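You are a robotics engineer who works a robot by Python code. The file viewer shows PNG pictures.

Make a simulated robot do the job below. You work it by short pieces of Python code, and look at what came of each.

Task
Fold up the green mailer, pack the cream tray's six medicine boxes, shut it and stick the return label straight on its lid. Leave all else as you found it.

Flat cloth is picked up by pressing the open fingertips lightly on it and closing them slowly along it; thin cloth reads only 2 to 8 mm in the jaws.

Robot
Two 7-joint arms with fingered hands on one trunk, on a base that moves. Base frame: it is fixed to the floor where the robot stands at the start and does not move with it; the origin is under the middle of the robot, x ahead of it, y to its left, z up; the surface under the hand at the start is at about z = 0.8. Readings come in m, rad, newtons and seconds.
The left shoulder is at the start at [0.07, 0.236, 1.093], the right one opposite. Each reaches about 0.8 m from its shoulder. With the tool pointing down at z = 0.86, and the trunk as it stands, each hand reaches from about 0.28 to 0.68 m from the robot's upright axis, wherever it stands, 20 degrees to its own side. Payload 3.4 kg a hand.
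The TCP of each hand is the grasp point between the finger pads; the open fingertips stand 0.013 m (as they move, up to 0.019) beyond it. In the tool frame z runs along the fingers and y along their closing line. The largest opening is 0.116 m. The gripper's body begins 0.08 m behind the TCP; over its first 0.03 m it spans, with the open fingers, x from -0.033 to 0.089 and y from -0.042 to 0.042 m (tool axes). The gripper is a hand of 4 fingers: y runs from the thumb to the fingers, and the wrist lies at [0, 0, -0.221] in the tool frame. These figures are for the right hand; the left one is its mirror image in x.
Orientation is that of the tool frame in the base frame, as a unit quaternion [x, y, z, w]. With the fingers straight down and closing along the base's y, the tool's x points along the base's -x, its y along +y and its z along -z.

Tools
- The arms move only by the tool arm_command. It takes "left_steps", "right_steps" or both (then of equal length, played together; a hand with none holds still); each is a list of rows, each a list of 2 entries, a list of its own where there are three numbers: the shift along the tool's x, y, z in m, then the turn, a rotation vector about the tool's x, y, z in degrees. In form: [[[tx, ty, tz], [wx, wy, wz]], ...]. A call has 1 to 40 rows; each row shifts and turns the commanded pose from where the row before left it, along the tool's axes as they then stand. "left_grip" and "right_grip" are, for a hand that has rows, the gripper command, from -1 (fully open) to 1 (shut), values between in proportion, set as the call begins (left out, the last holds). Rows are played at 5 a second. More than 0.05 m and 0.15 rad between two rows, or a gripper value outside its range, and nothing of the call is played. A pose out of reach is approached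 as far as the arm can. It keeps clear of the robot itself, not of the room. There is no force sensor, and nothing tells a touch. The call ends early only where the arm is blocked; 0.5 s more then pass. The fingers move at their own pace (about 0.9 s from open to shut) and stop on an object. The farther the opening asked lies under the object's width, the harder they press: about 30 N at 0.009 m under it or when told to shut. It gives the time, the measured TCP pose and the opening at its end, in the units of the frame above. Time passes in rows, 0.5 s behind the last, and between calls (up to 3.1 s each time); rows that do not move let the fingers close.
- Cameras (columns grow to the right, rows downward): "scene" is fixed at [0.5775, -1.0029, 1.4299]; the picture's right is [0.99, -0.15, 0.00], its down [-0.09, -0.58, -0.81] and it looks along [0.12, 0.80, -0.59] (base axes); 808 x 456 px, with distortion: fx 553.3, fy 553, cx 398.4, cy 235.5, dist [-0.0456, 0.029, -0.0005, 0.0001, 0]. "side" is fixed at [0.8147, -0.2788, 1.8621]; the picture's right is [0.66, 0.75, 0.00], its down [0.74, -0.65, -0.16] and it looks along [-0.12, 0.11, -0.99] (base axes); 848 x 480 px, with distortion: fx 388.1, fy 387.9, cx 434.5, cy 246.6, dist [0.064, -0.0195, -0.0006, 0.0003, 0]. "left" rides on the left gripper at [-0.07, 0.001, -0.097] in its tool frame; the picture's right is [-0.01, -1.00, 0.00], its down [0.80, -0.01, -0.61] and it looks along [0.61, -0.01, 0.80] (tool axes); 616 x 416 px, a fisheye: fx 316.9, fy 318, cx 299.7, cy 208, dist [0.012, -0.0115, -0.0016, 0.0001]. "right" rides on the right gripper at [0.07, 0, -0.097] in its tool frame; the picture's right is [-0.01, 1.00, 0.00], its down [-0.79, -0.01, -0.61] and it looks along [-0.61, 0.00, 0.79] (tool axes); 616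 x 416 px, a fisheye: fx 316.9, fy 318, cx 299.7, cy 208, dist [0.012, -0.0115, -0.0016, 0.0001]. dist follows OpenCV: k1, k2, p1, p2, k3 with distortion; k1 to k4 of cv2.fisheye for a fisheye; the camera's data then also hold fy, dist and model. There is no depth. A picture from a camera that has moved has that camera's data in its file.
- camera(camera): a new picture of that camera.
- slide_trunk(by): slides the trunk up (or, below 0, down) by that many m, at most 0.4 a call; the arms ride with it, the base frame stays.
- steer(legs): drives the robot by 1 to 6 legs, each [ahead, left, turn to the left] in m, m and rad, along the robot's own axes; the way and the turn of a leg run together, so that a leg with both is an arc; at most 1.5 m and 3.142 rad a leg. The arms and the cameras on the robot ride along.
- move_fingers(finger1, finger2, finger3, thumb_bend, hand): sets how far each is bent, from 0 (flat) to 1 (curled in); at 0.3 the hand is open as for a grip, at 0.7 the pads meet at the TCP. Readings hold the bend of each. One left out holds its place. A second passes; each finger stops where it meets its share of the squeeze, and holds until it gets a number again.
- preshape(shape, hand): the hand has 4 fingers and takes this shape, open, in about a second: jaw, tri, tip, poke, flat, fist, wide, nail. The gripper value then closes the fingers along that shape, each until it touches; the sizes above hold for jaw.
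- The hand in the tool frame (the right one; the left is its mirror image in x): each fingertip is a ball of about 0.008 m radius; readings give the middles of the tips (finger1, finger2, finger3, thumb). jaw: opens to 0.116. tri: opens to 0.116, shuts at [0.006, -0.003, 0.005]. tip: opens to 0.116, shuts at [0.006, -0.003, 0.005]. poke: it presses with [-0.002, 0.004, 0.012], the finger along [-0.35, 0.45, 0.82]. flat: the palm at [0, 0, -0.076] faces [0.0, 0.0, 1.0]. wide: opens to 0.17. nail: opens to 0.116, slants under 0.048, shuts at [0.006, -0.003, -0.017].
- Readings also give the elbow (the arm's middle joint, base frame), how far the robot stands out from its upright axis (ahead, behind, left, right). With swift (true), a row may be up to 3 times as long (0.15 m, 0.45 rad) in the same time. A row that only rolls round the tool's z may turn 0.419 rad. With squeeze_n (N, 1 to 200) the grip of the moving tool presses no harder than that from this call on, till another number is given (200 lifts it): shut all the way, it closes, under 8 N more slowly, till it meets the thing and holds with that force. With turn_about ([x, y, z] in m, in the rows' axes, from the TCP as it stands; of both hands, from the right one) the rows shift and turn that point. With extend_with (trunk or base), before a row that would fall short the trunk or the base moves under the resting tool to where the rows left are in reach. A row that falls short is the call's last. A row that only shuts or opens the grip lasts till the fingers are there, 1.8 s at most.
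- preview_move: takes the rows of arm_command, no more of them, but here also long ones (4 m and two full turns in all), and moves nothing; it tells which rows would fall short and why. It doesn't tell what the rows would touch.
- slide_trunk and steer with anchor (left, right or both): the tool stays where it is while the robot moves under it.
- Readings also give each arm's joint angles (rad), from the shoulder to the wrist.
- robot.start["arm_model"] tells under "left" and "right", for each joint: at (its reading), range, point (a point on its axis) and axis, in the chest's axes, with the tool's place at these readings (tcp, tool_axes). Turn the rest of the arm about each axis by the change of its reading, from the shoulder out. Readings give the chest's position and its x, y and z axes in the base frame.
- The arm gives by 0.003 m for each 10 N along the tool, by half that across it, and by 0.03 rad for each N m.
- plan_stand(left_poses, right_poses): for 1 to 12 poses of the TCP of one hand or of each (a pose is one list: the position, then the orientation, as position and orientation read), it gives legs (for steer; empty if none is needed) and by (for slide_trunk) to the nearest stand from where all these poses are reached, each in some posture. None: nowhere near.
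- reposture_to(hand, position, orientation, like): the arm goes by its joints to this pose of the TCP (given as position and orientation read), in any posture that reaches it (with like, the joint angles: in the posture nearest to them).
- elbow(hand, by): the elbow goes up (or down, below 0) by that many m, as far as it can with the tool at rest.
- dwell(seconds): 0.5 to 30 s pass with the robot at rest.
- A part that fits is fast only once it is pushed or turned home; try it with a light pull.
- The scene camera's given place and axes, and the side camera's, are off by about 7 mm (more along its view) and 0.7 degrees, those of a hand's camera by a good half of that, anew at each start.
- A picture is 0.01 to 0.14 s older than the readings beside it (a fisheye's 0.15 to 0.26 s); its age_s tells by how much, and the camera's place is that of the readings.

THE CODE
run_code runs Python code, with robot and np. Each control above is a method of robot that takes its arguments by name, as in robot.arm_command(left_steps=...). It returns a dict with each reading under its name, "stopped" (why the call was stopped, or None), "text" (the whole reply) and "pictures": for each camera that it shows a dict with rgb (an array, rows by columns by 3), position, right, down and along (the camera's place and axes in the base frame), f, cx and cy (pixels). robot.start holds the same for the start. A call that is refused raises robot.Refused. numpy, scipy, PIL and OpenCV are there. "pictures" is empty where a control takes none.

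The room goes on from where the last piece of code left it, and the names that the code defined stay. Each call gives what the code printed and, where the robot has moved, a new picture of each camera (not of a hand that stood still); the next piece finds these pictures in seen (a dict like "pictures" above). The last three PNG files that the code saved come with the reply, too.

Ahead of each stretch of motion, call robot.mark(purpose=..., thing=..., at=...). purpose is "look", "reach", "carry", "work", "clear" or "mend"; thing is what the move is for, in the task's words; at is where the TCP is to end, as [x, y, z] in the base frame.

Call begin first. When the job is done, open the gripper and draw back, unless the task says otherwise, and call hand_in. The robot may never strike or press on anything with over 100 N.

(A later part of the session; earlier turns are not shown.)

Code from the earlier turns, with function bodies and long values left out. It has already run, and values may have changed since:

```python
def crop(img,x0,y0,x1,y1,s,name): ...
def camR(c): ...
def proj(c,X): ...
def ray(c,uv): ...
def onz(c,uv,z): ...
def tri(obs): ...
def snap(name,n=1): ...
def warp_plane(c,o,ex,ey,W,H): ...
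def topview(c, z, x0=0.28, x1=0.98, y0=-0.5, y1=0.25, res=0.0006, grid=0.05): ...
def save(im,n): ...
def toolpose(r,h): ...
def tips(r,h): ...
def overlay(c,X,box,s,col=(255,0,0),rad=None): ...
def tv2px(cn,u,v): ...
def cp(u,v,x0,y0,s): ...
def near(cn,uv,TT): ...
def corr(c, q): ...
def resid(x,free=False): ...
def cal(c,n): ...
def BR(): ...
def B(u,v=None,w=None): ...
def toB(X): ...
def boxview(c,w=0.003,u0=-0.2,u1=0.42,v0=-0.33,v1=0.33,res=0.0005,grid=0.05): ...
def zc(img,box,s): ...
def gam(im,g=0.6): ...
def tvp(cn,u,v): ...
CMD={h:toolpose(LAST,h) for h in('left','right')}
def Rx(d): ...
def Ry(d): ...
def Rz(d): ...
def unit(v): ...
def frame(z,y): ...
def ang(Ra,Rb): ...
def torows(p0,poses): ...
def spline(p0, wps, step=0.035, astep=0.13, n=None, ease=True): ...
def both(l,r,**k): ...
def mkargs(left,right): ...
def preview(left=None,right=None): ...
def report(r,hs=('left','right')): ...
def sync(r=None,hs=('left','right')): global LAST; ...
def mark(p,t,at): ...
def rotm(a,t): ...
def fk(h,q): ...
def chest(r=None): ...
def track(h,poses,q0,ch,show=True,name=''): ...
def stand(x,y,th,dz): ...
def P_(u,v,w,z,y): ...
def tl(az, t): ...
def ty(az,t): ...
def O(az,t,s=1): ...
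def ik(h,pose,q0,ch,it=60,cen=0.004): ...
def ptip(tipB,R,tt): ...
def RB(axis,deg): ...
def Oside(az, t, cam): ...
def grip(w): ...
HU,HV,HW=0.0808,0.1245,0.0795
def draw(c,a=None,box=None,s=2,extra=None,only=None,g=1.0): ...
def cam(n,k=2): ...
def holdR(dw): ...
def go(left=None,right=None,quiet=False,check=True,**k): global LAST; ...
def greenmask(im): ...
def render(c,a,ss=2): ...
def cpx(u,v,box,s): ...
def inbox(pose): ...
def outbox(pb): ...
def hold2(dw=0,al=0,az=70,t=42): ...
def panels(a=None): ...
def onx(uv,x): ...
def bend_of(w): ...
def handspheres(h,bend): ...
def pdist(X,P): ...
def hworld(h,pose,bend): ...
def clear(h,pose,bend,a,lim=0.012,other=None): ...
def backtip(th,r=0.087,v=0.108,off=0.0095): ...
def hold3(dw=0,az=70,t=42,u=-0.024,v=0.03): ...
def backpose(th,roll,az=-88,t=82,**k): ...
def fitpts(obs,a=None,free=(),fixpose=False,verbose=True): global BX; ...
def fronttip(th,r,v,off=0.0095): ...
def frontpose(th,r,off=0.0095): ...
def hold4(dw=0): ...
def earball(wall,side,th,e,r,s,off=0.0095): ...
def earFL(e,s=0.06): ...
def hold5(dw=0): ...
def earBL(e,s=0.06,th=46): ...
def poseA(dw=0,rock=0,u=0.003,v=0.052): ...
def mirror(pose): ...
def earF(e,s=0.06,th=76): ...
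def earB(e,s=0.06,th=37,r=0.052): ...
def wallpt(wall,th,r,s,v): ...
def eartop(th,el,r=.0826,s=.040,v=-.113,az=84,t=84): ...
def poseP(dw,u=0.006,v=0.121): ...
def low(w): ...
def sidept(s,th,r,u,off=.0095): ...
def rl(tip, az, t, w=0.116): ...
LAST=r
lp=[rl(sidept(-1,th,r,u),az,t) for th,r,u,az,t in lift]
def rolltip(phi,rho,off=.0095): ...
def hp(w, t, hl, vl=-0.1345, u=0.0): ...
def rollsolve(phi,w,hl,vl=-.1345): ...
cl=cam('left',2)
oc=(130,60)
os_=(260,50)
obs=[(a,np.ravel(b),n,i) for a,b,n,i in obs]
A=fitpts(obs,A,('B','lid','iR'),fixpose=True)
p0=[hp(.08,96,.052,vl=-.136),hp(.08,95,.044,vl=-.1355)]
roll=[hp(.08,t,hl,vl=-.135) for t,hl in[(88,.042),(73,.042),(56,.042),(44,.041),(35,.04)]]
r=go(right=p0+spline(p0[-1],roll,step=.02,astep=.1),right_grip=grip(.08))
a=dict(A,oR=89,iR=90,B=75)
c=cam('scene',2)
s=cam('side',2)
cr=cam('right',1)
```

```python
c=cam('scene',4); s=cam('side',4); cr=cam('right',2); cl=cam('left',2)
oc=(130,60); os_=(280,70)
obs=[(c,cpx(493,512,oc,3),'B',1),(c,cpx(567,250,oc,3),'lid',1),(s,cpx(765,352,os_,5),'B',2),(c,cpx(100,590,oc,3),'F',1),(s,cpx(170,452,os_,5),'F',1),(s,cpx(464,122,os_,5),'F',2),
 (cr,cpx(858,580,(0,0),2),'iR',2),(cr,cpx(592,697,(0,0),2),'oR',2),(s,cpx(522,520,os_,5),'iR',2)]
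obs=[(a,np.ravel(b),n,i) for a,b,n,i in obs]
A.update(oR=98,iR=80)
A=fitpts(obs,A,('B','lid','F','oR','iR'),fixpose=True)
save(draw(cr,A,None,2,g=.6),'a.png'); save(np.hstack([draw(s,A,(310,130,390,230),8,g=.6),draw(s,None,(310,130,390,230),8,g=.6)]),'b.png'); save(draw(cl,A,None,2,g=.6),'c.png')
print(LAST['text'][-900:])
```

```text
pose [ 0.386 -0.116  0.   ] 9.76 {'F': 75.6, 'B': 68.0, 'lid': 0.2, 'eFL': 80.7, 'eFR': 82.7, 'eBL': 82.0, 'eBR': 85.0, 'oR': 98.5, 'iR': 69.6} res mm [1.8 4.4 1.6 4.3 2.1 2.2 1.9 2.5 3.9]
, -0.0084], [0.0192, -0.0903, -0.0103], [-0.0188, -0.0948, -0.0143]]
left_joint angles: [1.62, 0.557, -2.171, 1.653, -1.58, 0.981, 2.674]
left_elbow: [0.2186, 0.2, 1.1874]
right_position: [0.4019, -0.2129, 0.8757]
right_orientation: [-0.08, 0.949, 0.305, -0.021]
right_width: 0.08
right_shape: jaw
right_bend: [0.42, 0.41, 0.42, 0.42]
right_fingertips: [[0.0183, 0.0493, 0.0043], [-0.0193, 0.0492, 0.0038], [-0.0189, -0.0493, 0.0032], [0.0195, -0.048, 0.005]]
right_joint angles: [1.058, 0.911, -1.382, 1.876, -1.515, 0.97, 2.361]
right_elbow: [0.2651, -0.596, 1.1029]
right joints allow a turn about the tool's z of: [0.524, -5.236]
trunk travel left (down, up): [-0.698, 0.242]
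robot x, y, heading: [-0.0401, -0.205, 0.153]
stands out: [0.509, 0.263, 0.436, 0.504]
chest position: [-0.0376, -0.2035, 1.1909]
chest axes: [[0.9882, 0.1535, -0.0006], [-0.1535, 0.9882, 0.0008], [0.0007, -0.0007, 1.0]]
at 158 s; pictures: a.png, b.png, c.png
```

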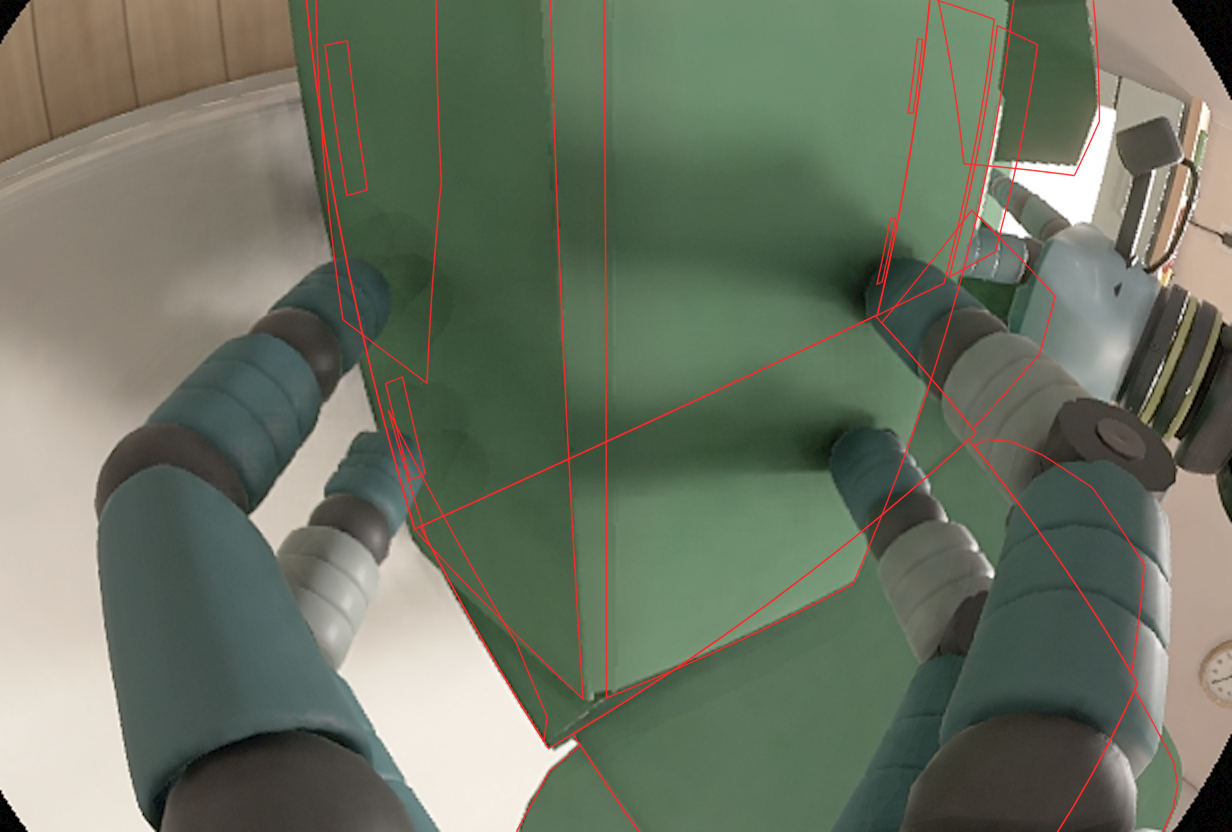

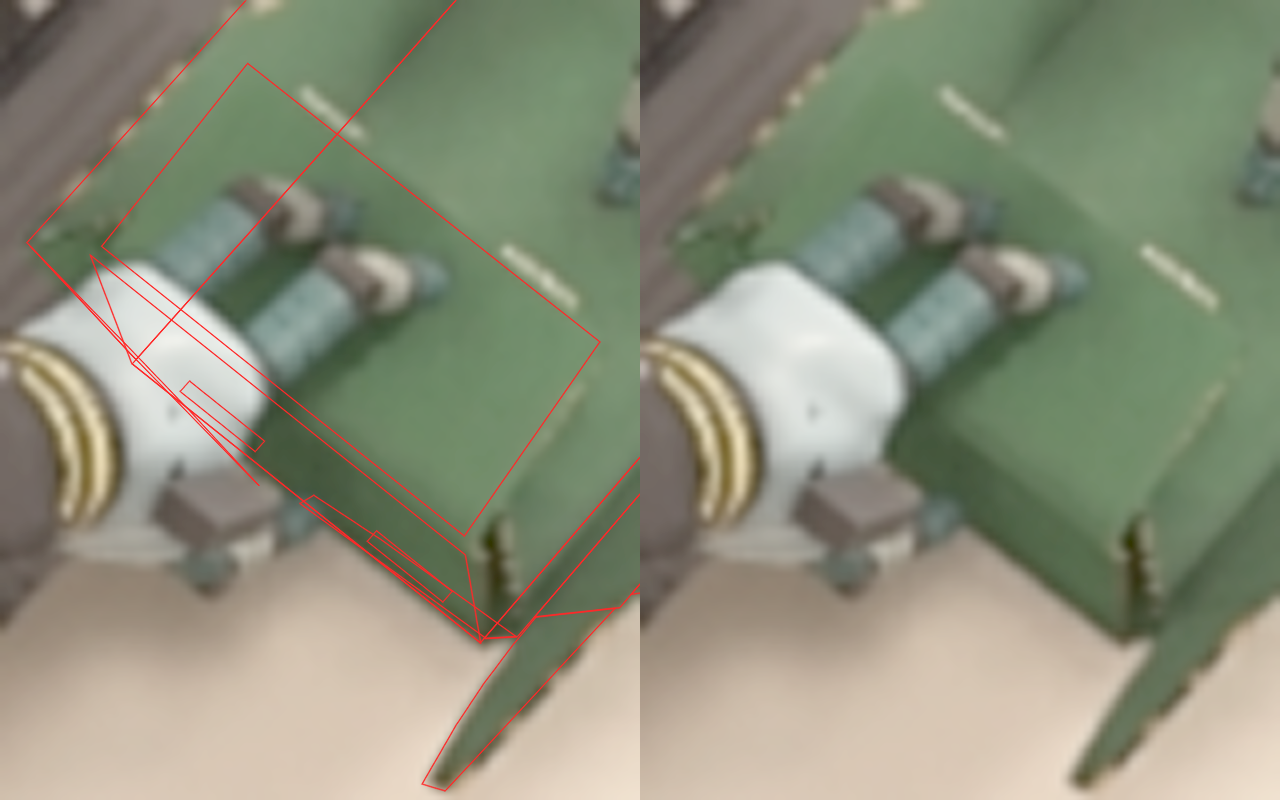

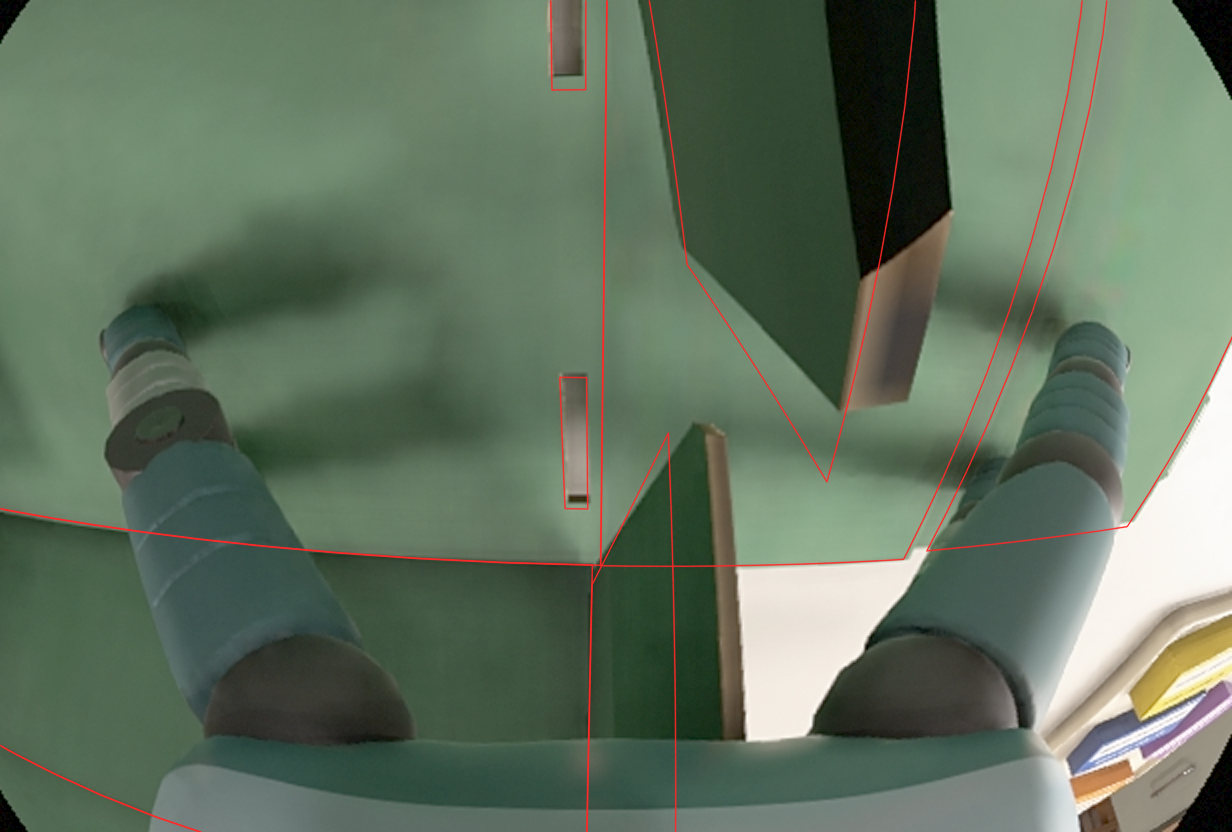

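```python
def upp(w): return np.array([0,(w/2+.008),.005])
def hu(w,t,vu,hu_,u=0.): return ptip([u,vu,hu_],O(90,t,1),upp(w))
print(np.round(toB(CMD['right'][0]+CMD['right'][1]@upp(.08)),4))
tg=hu(.08,45,-.073,.098)
print(np.round(toB(tg[0]+tg[1]@low(.08)),4))
mark('work','green mailer right side wall',tg[0])
r=go(right=spline(CMD['right'],[tg],n=4))
def look3(a,r=None,bs=(130,60,400,380)):
    c=cam('scene',3); s=cam('side',4); cr=cam('right',1)
    save(draw(c,a,bs,3),'a.png'); save(np.hstack([draw(s,a,(305,120,405,230),7,g=.6),draw(s,None,(305,120,405,230),7,g=.6)]),'b.png'); save(draw(cr,a,None,2,g=.6),'c.png')
    return c,s,cr
print(np.round(toB(tips(r,'right')),4))
c,s,cr=look3(dict(A,oR=88,iR=85))
```

```text
[-0.     -0.0564  0.0951]
[ 0.     -0.1409  0.0301]
right at [ 0.4033 -0.224   0.8705] box [-0.0013 -0.1094  0.0695] err mm [-1.3  1.1  1.9] deg 0.4 w 0.0805 q [ 0.94  0.98 -1.31  1.82 -1.3   0.88  2.09]
[[-0.0194 -0.0715  0.1015]
 [ 0.018  -0.0719  0.1005]
 [ 0.0174 -0.1419  0.0322]
 [-0.021  -0.1395  0.0319]]
at 159 s; pictures: scene, right, side, a.png, b.png, c.png
```

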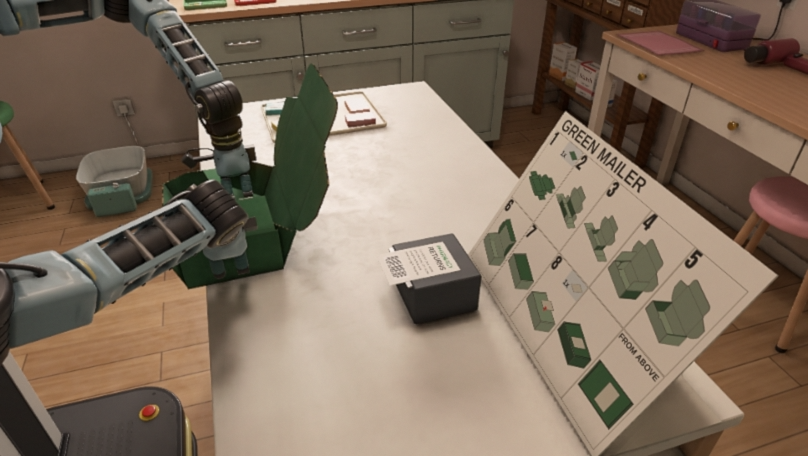

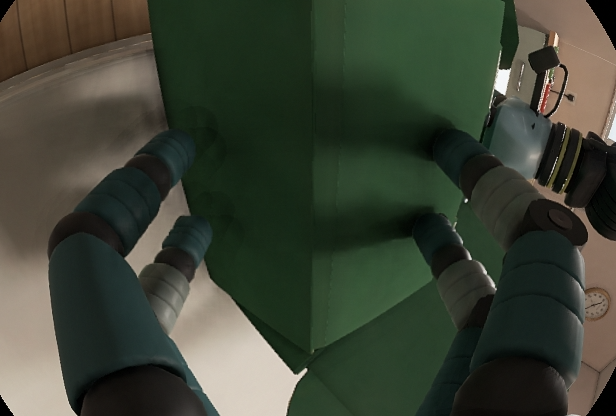

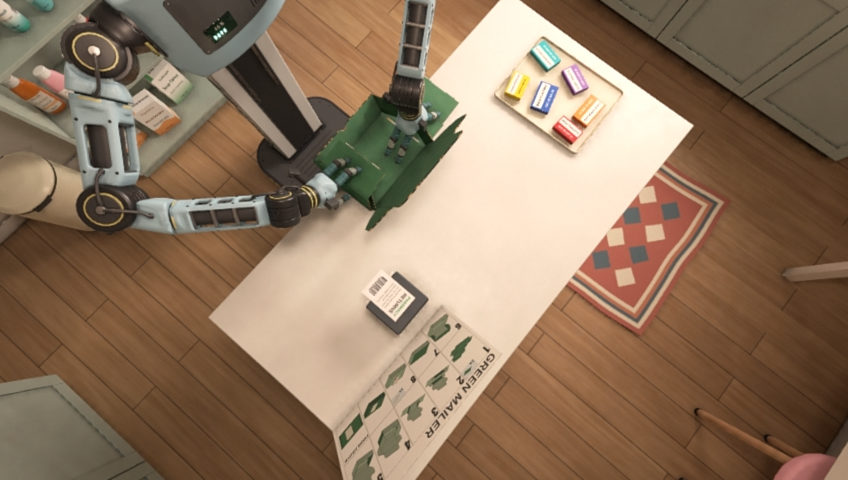

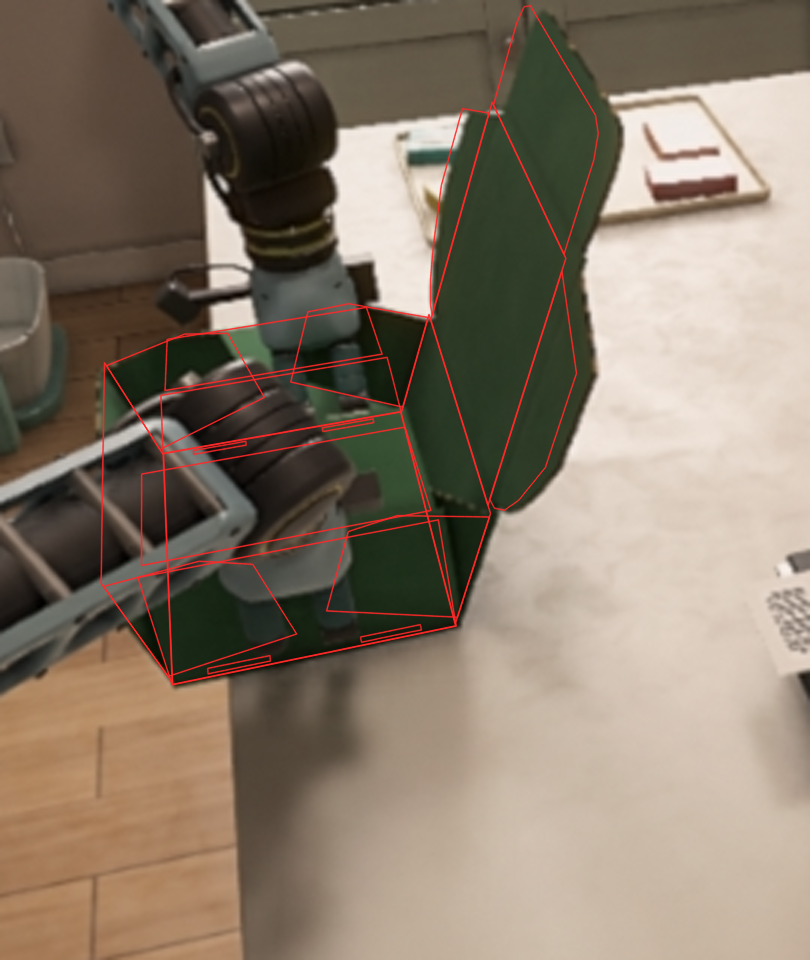

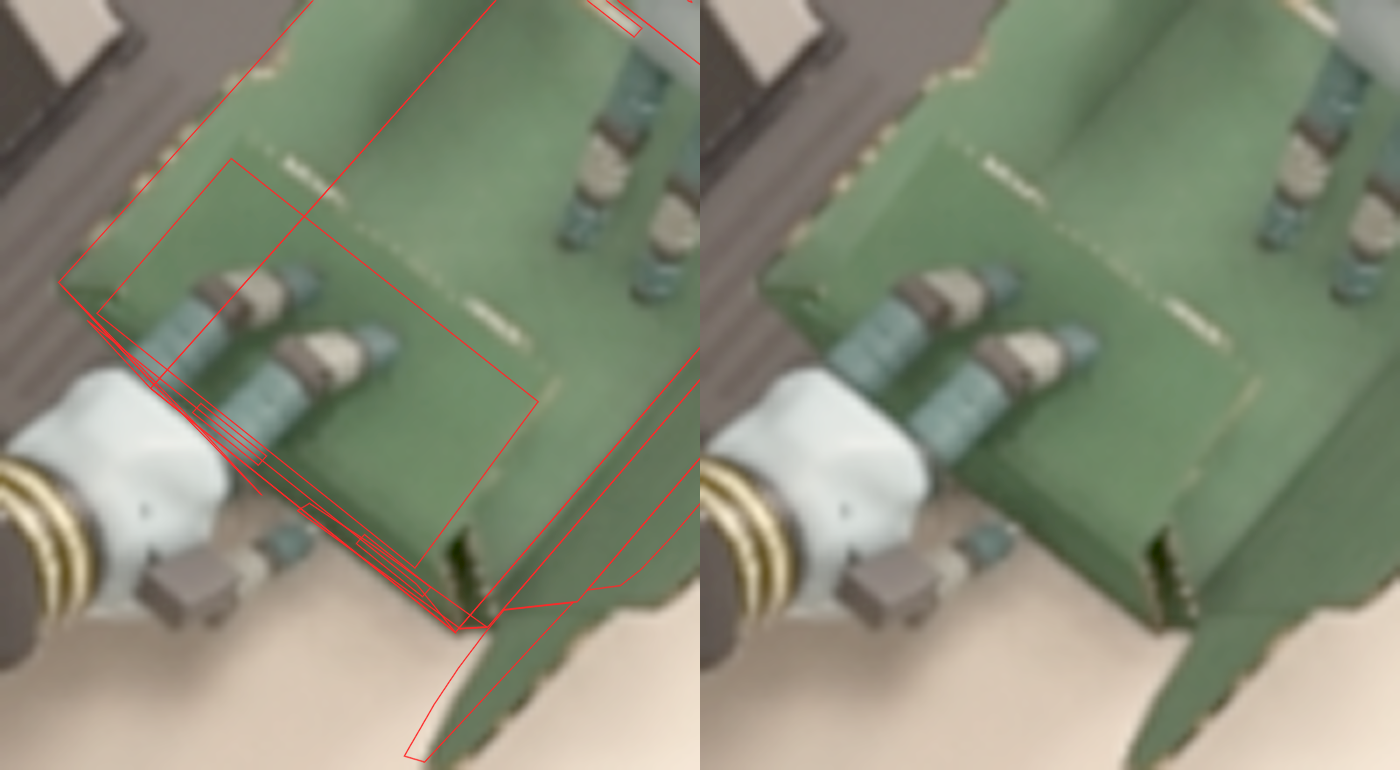

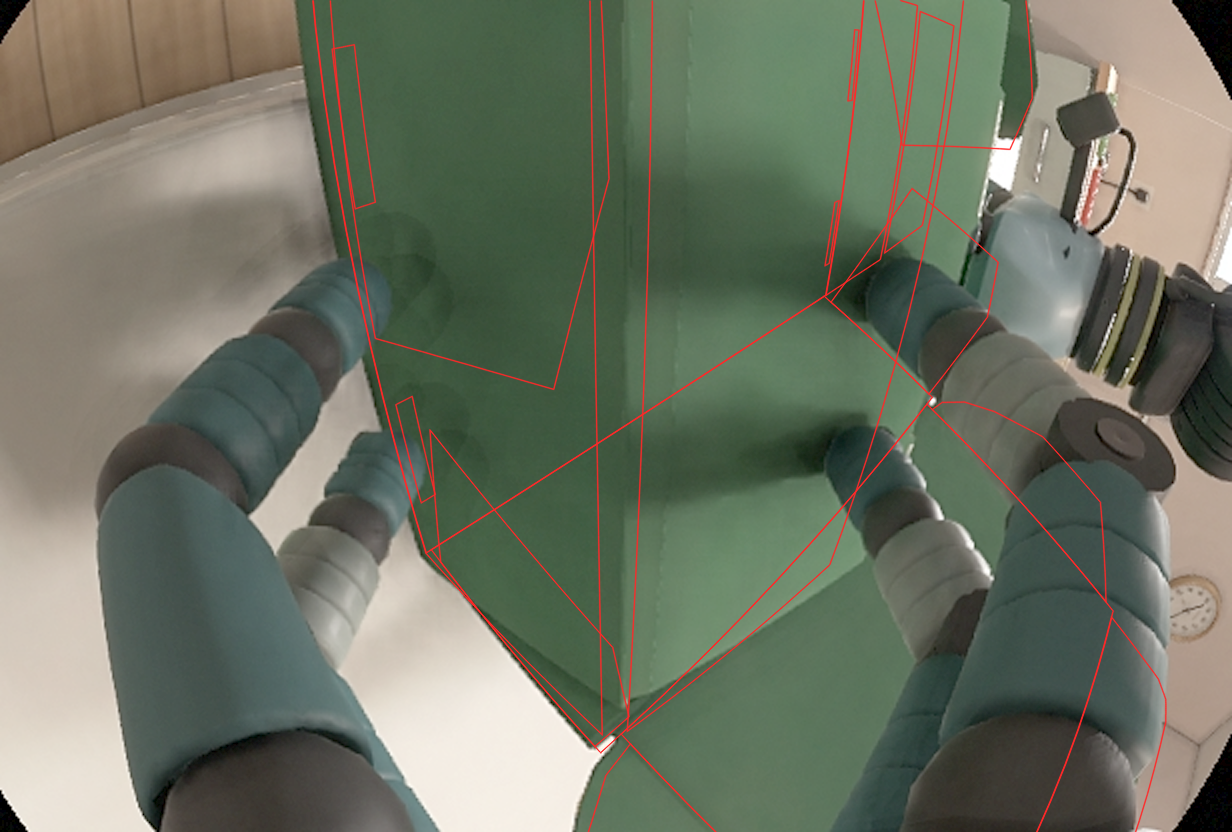

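```python
def h2(w,vu,hu_,vl):
    D=w+.016; t=np.degrees(np.arccos((vu-vl)/D)); return hu(w,t,vu,hu_)
p1=h2(.08,-.077,.111,-.136); p2=h2(.08,-.080,.100,-.1358)
for p in(p1,p2): print(np.round(toB(p[0]+p[1]@low(.08)),4),clear('right',p,.43,dict(A,oR=88,iR=75),.01))
mark('mend','green mailer right side wall',p2[0])
r=go(right=spline(CMD['right'],[p1],n=3)+[p1]+spline(p1,[p2],n=3))
print(np.round(toB(tips(r,'right')),4))
c,s,cr=look3(dict(A,oR=88,iR=78,B=66,F=73))
```

```text
[-0.     -0.136   0.0353] eFR~f4.tip -3; eFR~f4.2 2; eBR~f3.tip -0; eBR~f3.2 5; oR~f4.tip 3; oR~f3.tip 3; iR~f2.tip 2; iR~f1.tip 2
[ 0.     -0.1358  0.0219] eFR~f4.tip -3; eFR~f4.2 2; eBR~f3.tip 4; eBR~f3.2 7; oR~f4.tip 3; oR~f3.tip 3; iR~f1.tip -7; iR~f2.tip -7
right at [ 0.4034 -0.2241  0.8672] box [-0.0012 -0.1095  0.0662] err mm [-1.2  2.5  2.4] deg 0.6 w 0.081 q [ 0.8   0.99 -1.23  1.75 -1.08  0.85  1.82]
[[-0.0198 -0.0767  0.105 ]
 [ 0.0171 -0.0766  0.1066]
 [ 0.018  -0.1352  0.0241]
 [-0.0204 -0.133   0.0239]]
at 161 s; pictures: scene, right, side, a.png, b.png, c.png
```

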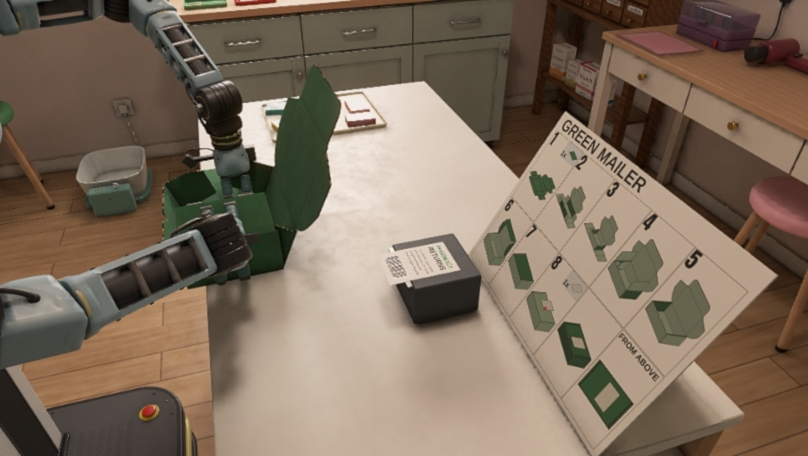

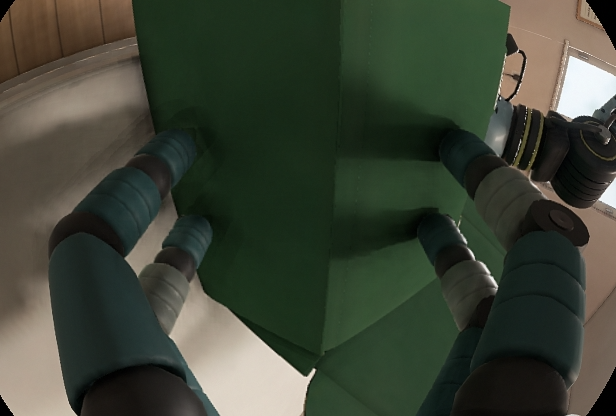

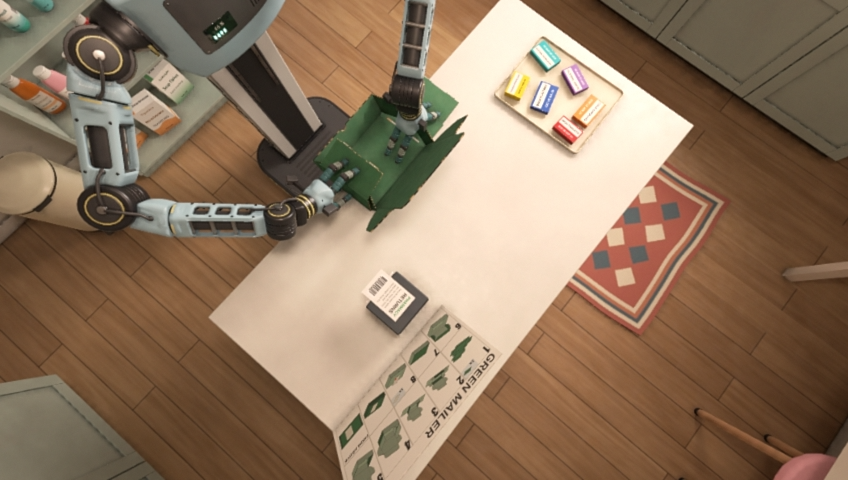

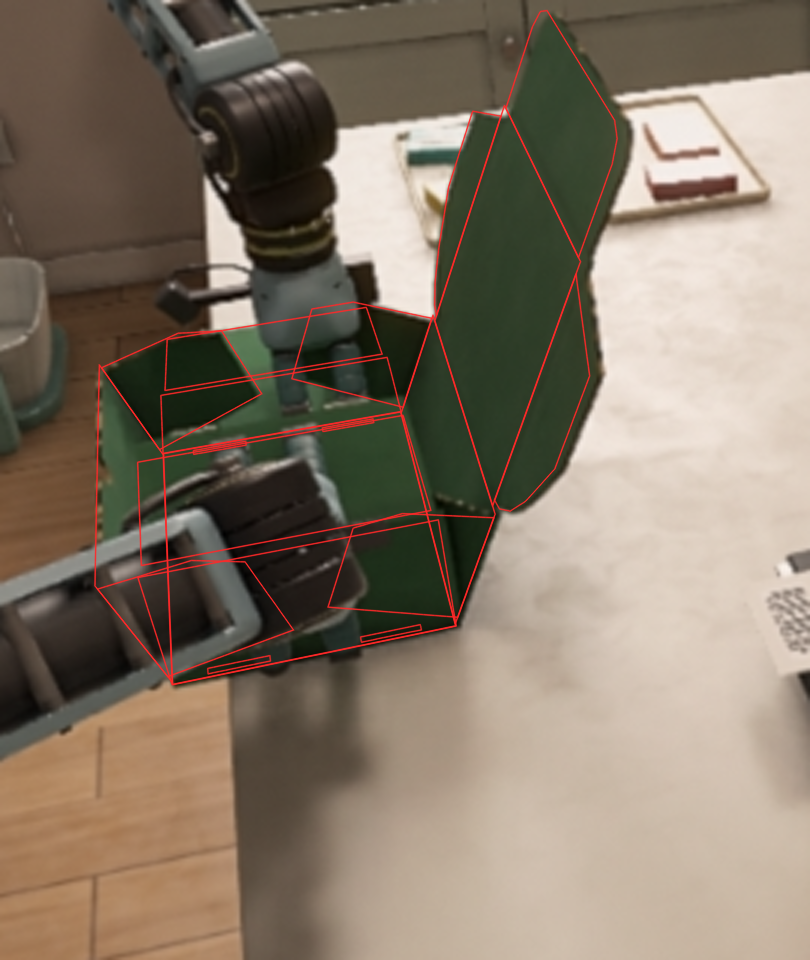

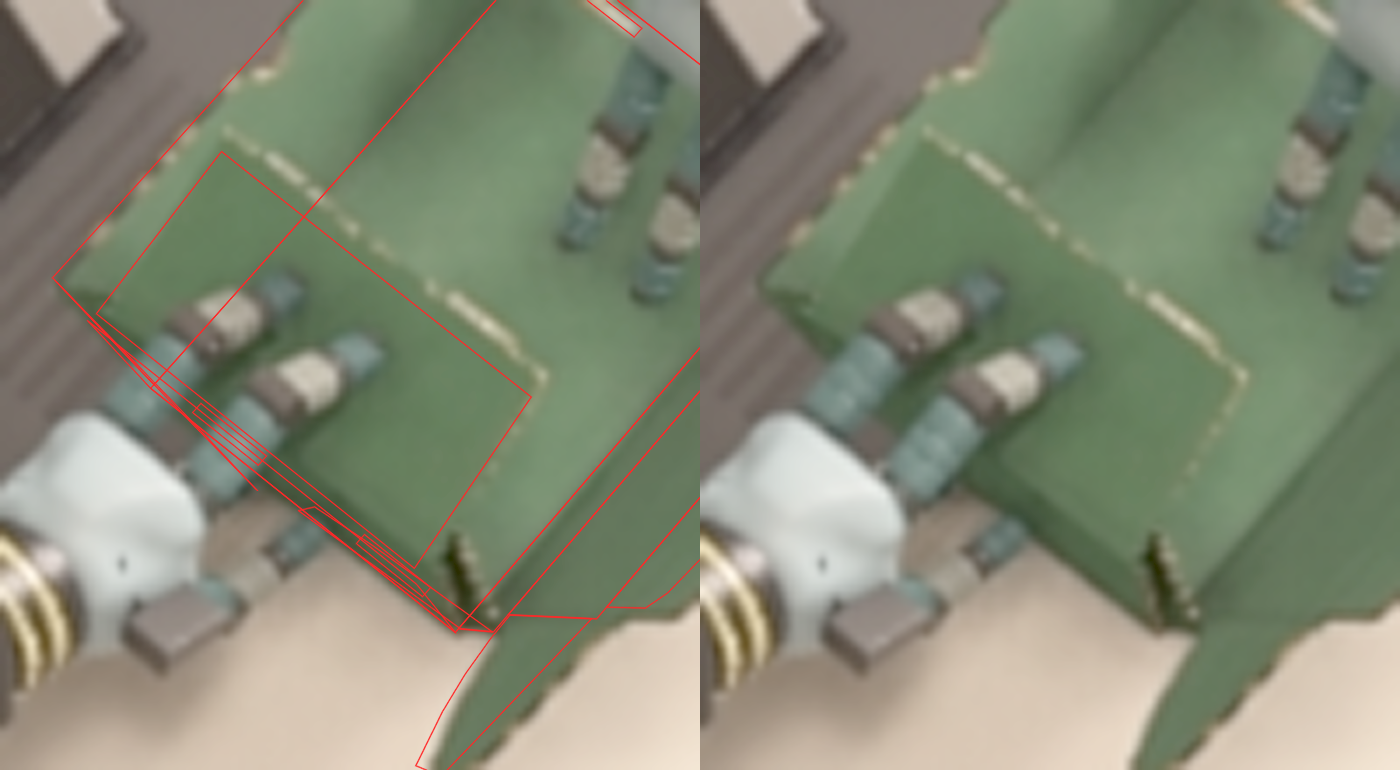

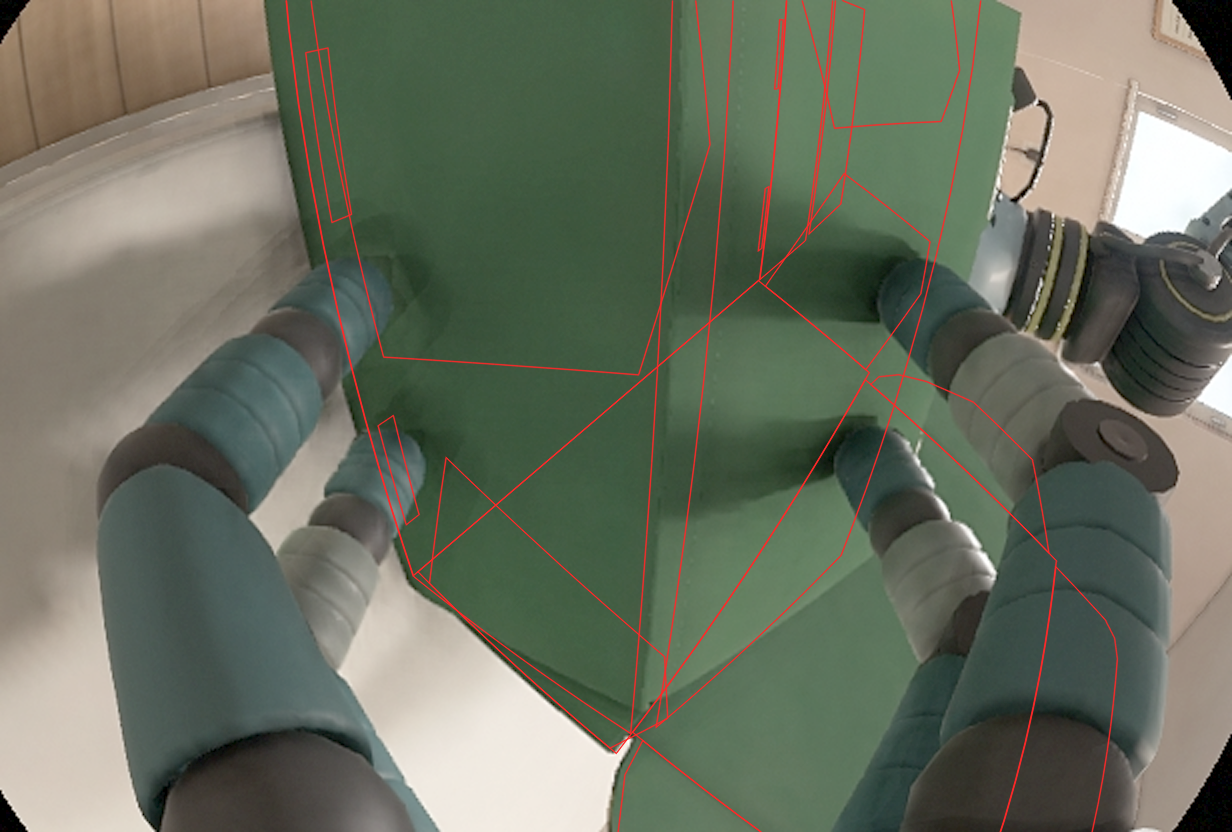

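```python
c=cam('scene',6); s=cam('side',6); cr=cam('right',4)
obs=[(cr,cpx(645,705,(0,0),2),'oR',2),(cr,cpx(1020,12,(0,0),2),'iR',1),(s,cpx(545,378,(305,120),7),'iR',2),(s,cpx(226,128,(305,120),7),'iR',1),(c,cpx(497,512,(130,60),3),'B',1),(c,cpx(590,260,(130,60),3),'lid',1),(s,cpx(55,288,(305,120),7),'F',1)]
obs=[(a,np.ravel(b),n,i) for a,b,n,i in obs]
A=fitpts(obs,A,('B','F','oR','iR'),fixpose=True); A.update(eBR=115,eFR=112)
on=['oR','iR','eBR','eFR','B','F']
save(np.hstack([draw(cr,A,(270,300,400,400),6,g=.45,only=on),draw(cr,None,(270,300,400,400),6,g=.45)]),'a.png')
save(np.hstack([draw(c,A,(255,195,315,275),11,g=.5,only=on),draw(c,None,(255,195,315,275),11,g=.5)]),'b.png')
save(np.hstack([draw(s,A,(308,130,388,220),9,g=.6,only=on),draw(s,None,(308,130,388,220),9,g=.6)]),'c.png')
print(np.round(panels(A)['eBR'],4),np.round(panels(A)['eFR'],4),np.round(panels(A)['iR'],4))
```

```text
pose [ 0.386 -0.116  0.   ] 9.76 {'F': 76.0, 'B': 64.8, 'lid': 0.2, 'eFL': 80.7, 'eFR': 82.7, 'eBL': 82.0, 'eBR': 85.0, 'oR': 94.5, 'iR': 65.3} res mm [1.3 0.4 2.2 0.8 1.3 1.9 2.8]
[[ 0.0829 -0.1225  0.0065]
 [ 0.0194 -0.0897  0.0365]
 [ 0.0428 -0.0897  0.0862]
 [ 0.0685 -0.1001  0.0885]
 [ 0.1136 -0.1225  0.0717]] [[-0.082  -0.1225  0.0069]
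 [-0.0123 -0.0935  0.0243]
 [-0.0256 -0.0935  0.0776]
 [-0.0508 -0.1026  0.0847]
 [-0.0995 -0.1225  0.0767]] [[-0.078  -0.1146  0.086 ]
 [-0.075  -0.0423  0.1125]
 [ 0.075  -0.0423  0.1125]
 [ 0.078  -0.1146  0.086 ]]
at 161 s; pictures: a.png, b.png, c.png
```

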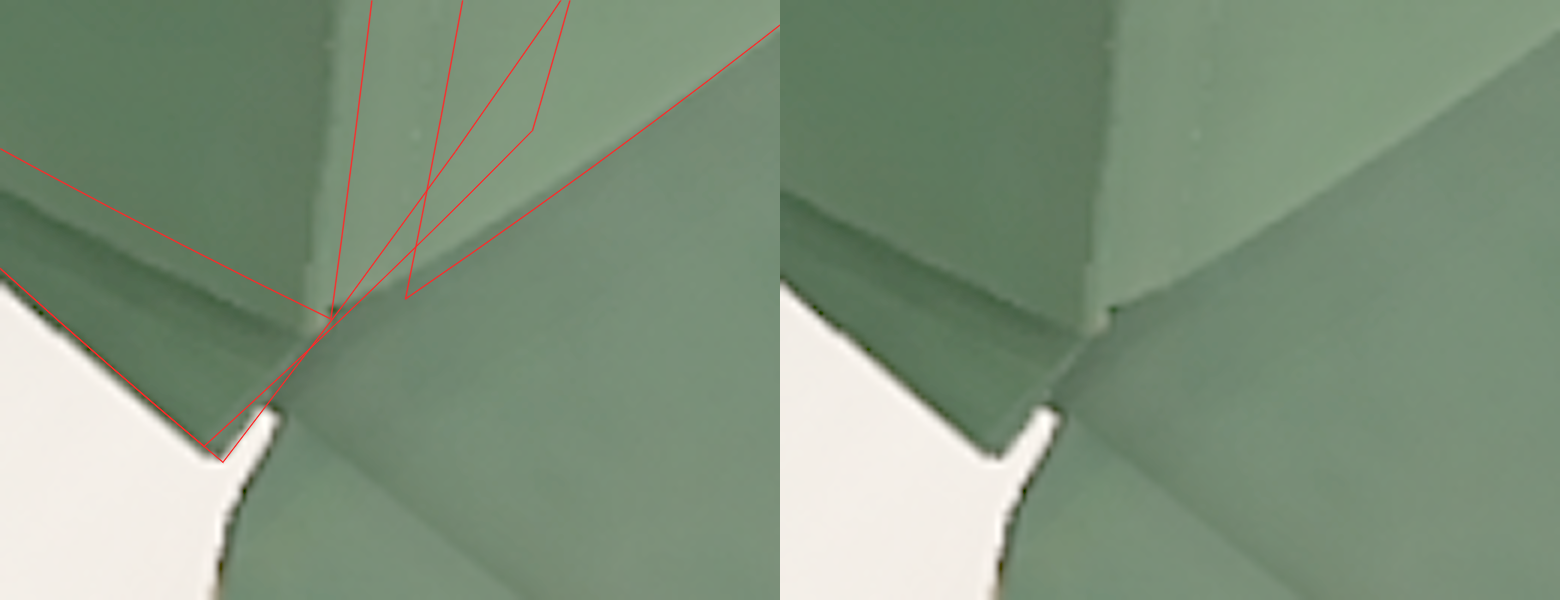

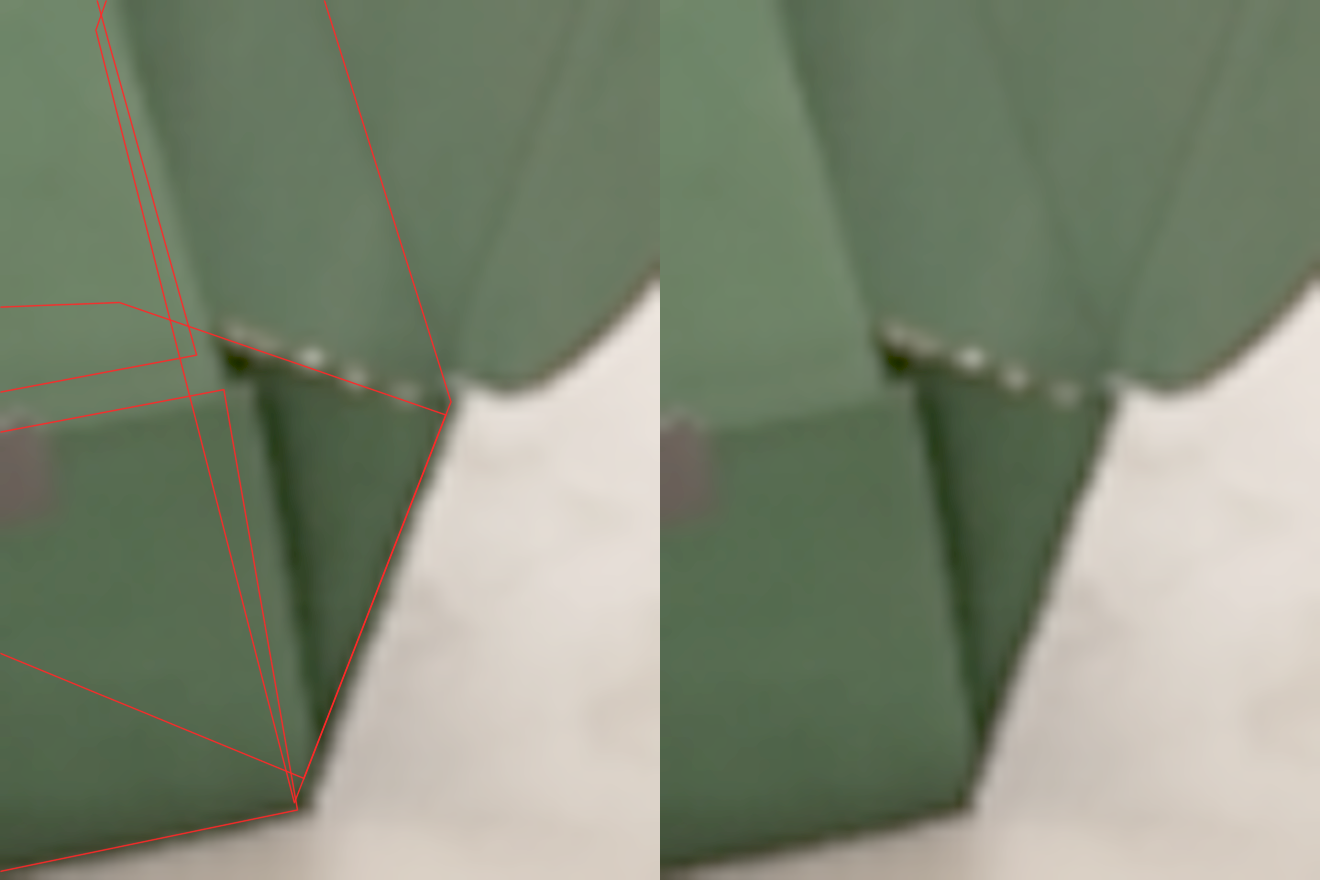

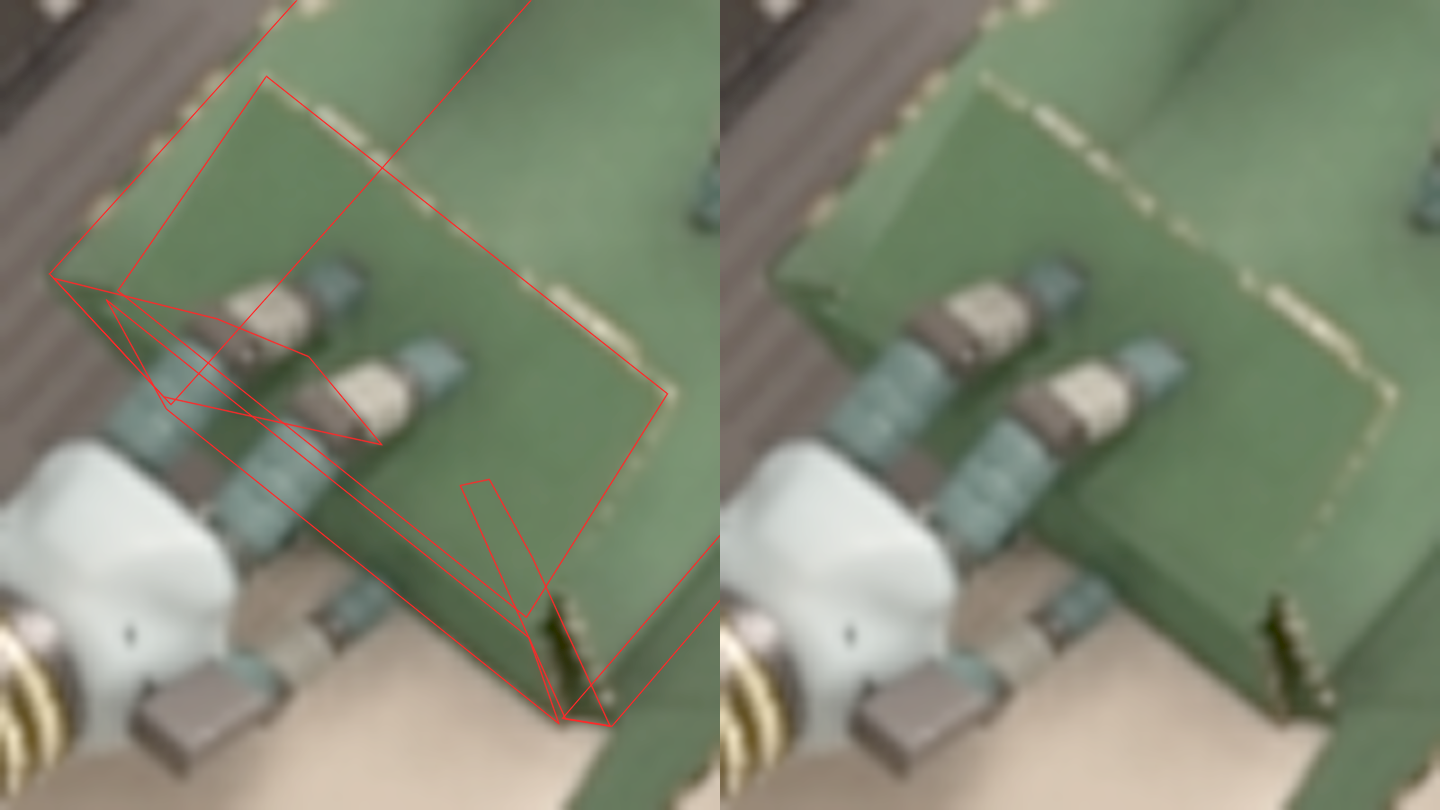

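```python
def earframe(wall,side,th,e):
    su=-1 if wall=='F' else 1; t=np.radians(th); e=np.radians(e)
    d=np.array([su*np.cos(t),0,np.sin(t)]); n=np.array([-su*np.sin(t),0,np.cos(t)]); vv=np.array([0,side,0.])
    m=np.cos(e)*vv+np.sin(e)*n; out=np.sin(e)*vv-np.cos(e)*n
    return np.array([su*HU,side*.1225,.002]),d,m,out
def earpinch(wall,th,e,r,s,a,back=0.):
    o,d,m,out=earframe(wall,1,th,e); a=np.radians(a); z=-(d*np.cos(a)+m*np.sin(a))
    R=BR()@frame(z,-out); return ptip(o+r*d+s*m+.001*out-back*z,R,[0,0,.005])
A.update(eFL=80,eBL=78)
for th in(76,89):
    p=earpinch('F',th,82,.048,.042,7); print(np.round(toB(p[0]),3),clear('left',p,.7,dict(A,F=th,eFL=82),.012)); track('left',[p],LAST['left_joint angles'],chest())
for th in(48,65,88):
    p=earpinch('B',th,84,.044,.042,22); print(np.round(toB(p[0]),3),clear('left',p,.7,dict(A,B=th,eBL=84,F=83),.02)); track('left',[p],LAST['left_joint angles'],chest())
rb=[hp(.08,72,.032,vl=-.138),hp(.08,86,.037,vl=-.150),hp(.08,90,.038,vl=-.162)]
mark('mend','green mailer right side wall',rb[-1][0])
go(right=spline(CMD['right'],rb,step=.025,astep=.14))
pF=earpinch('F',76,82,.048,.042,7)
up=(B(.022,.127,.055),O(-88,0,1))
mark('mend','green mailer front wall',pF[0])
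l=spline(CMD['left'],[up,pF],step=.025)
go(left=l[:2],quiet=True)
r=go(left=l[2:],left_grip=grip(.04))
a=dict(A,oR=58,iR=38,B=50,eBR=85,eFR=85)
c=cam('scene',3); s=cam('side',3); cl=cam('left',1)
save(draw(c,a,(130,60,420,380),3),'a.png'); save(draw(s,a,(280,60,520,270),4),'b.png'); save(draw(cl,a,None,2,g=.6),'c.png')
```

```text
[-0.053  0.129  0.064] eFL~f1.tip -1; eFL~f2.tip -1
 left maxerr 0.000 0.00 q [ 1.08  0.91 -1.43  2.2  -2.07  1.49  3.  ] margin [1.89 1.31 1.14 0.31 0.79 0.51 0.  ] elbow [0.13 0.26 1.1 ]
[-0.04   0.129  0.056] eFL~f2.tip -2; eFL~f1.tip -2
 left maxerr 0.000 0.00 q [ 1.68  0.74 -2.06  1.94 -1.53  1.18  2.88] margin [1.28 1.14 0.5  0.57 1.33 0.83 0.12] elbow [0.18 0.24 1.2 ]
[0.081 0.128 0.067] B~f2.tip 17; B~f3.tip 18; eBL~f2.tip -2; eBL~f1.tip -2
 left maxerr 0.000 0.00 q [ 1.52  0.34 -1.9   0.97 -1.18  1.52  2.07] margin [1.45 0.74 0.66 0.94 1.69 0.49 0.94] elbow [0.24 0.15 1.17]
[0.062 0.128 0.064] B~f2.tip 17; B~f3.tip 18; eBL~f1.tip -2; eBL~f2.tip -2
 left maxerr 0.000 0.00 q [ 1.64  0.59 -1.99  1.54 -1.42  1.2   2.39] margin [1.33 0.99 0.58 0.98 1.44 0.81 0.62] elbow [0.21 0.21 1.2 ]
[0.039 0.128 0.052] B~f2.tip 17; B~f3.tip 18; eBL~f1.tip -2; eBL~f2.tip -2
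 left maxerr 0.000 0.00 q [ 1.53  0.81 -1.94  2.   -2.13  1.1   2.87] margin [1.44 1.21 0.62 0.51 0.73 0.91 0.14] elbow [0.17 0.25 1.17]
right at [ 0.4135 -0.278   0.8866] box [-0.0004 -0.1643  0.0856] err mm [-0.4  2.7 -0.4] deg 0.4 w 0.0798 q [ 0.47  0.88 -0.93  1.31 -0.42  1.28  1.12]
left at [0.3109 0.0039 0.8669] box [-0.0537  0.1309  0.0659] err mm [-0.9  1.5  2.3] deg 0.2 w 0.0364 q [ 1.06  0.92 -1.43  2.22 -2.09  1.5   3.02]
at 166 s; pictures: scene, right, left, side, a.png, b.png, c.png
```

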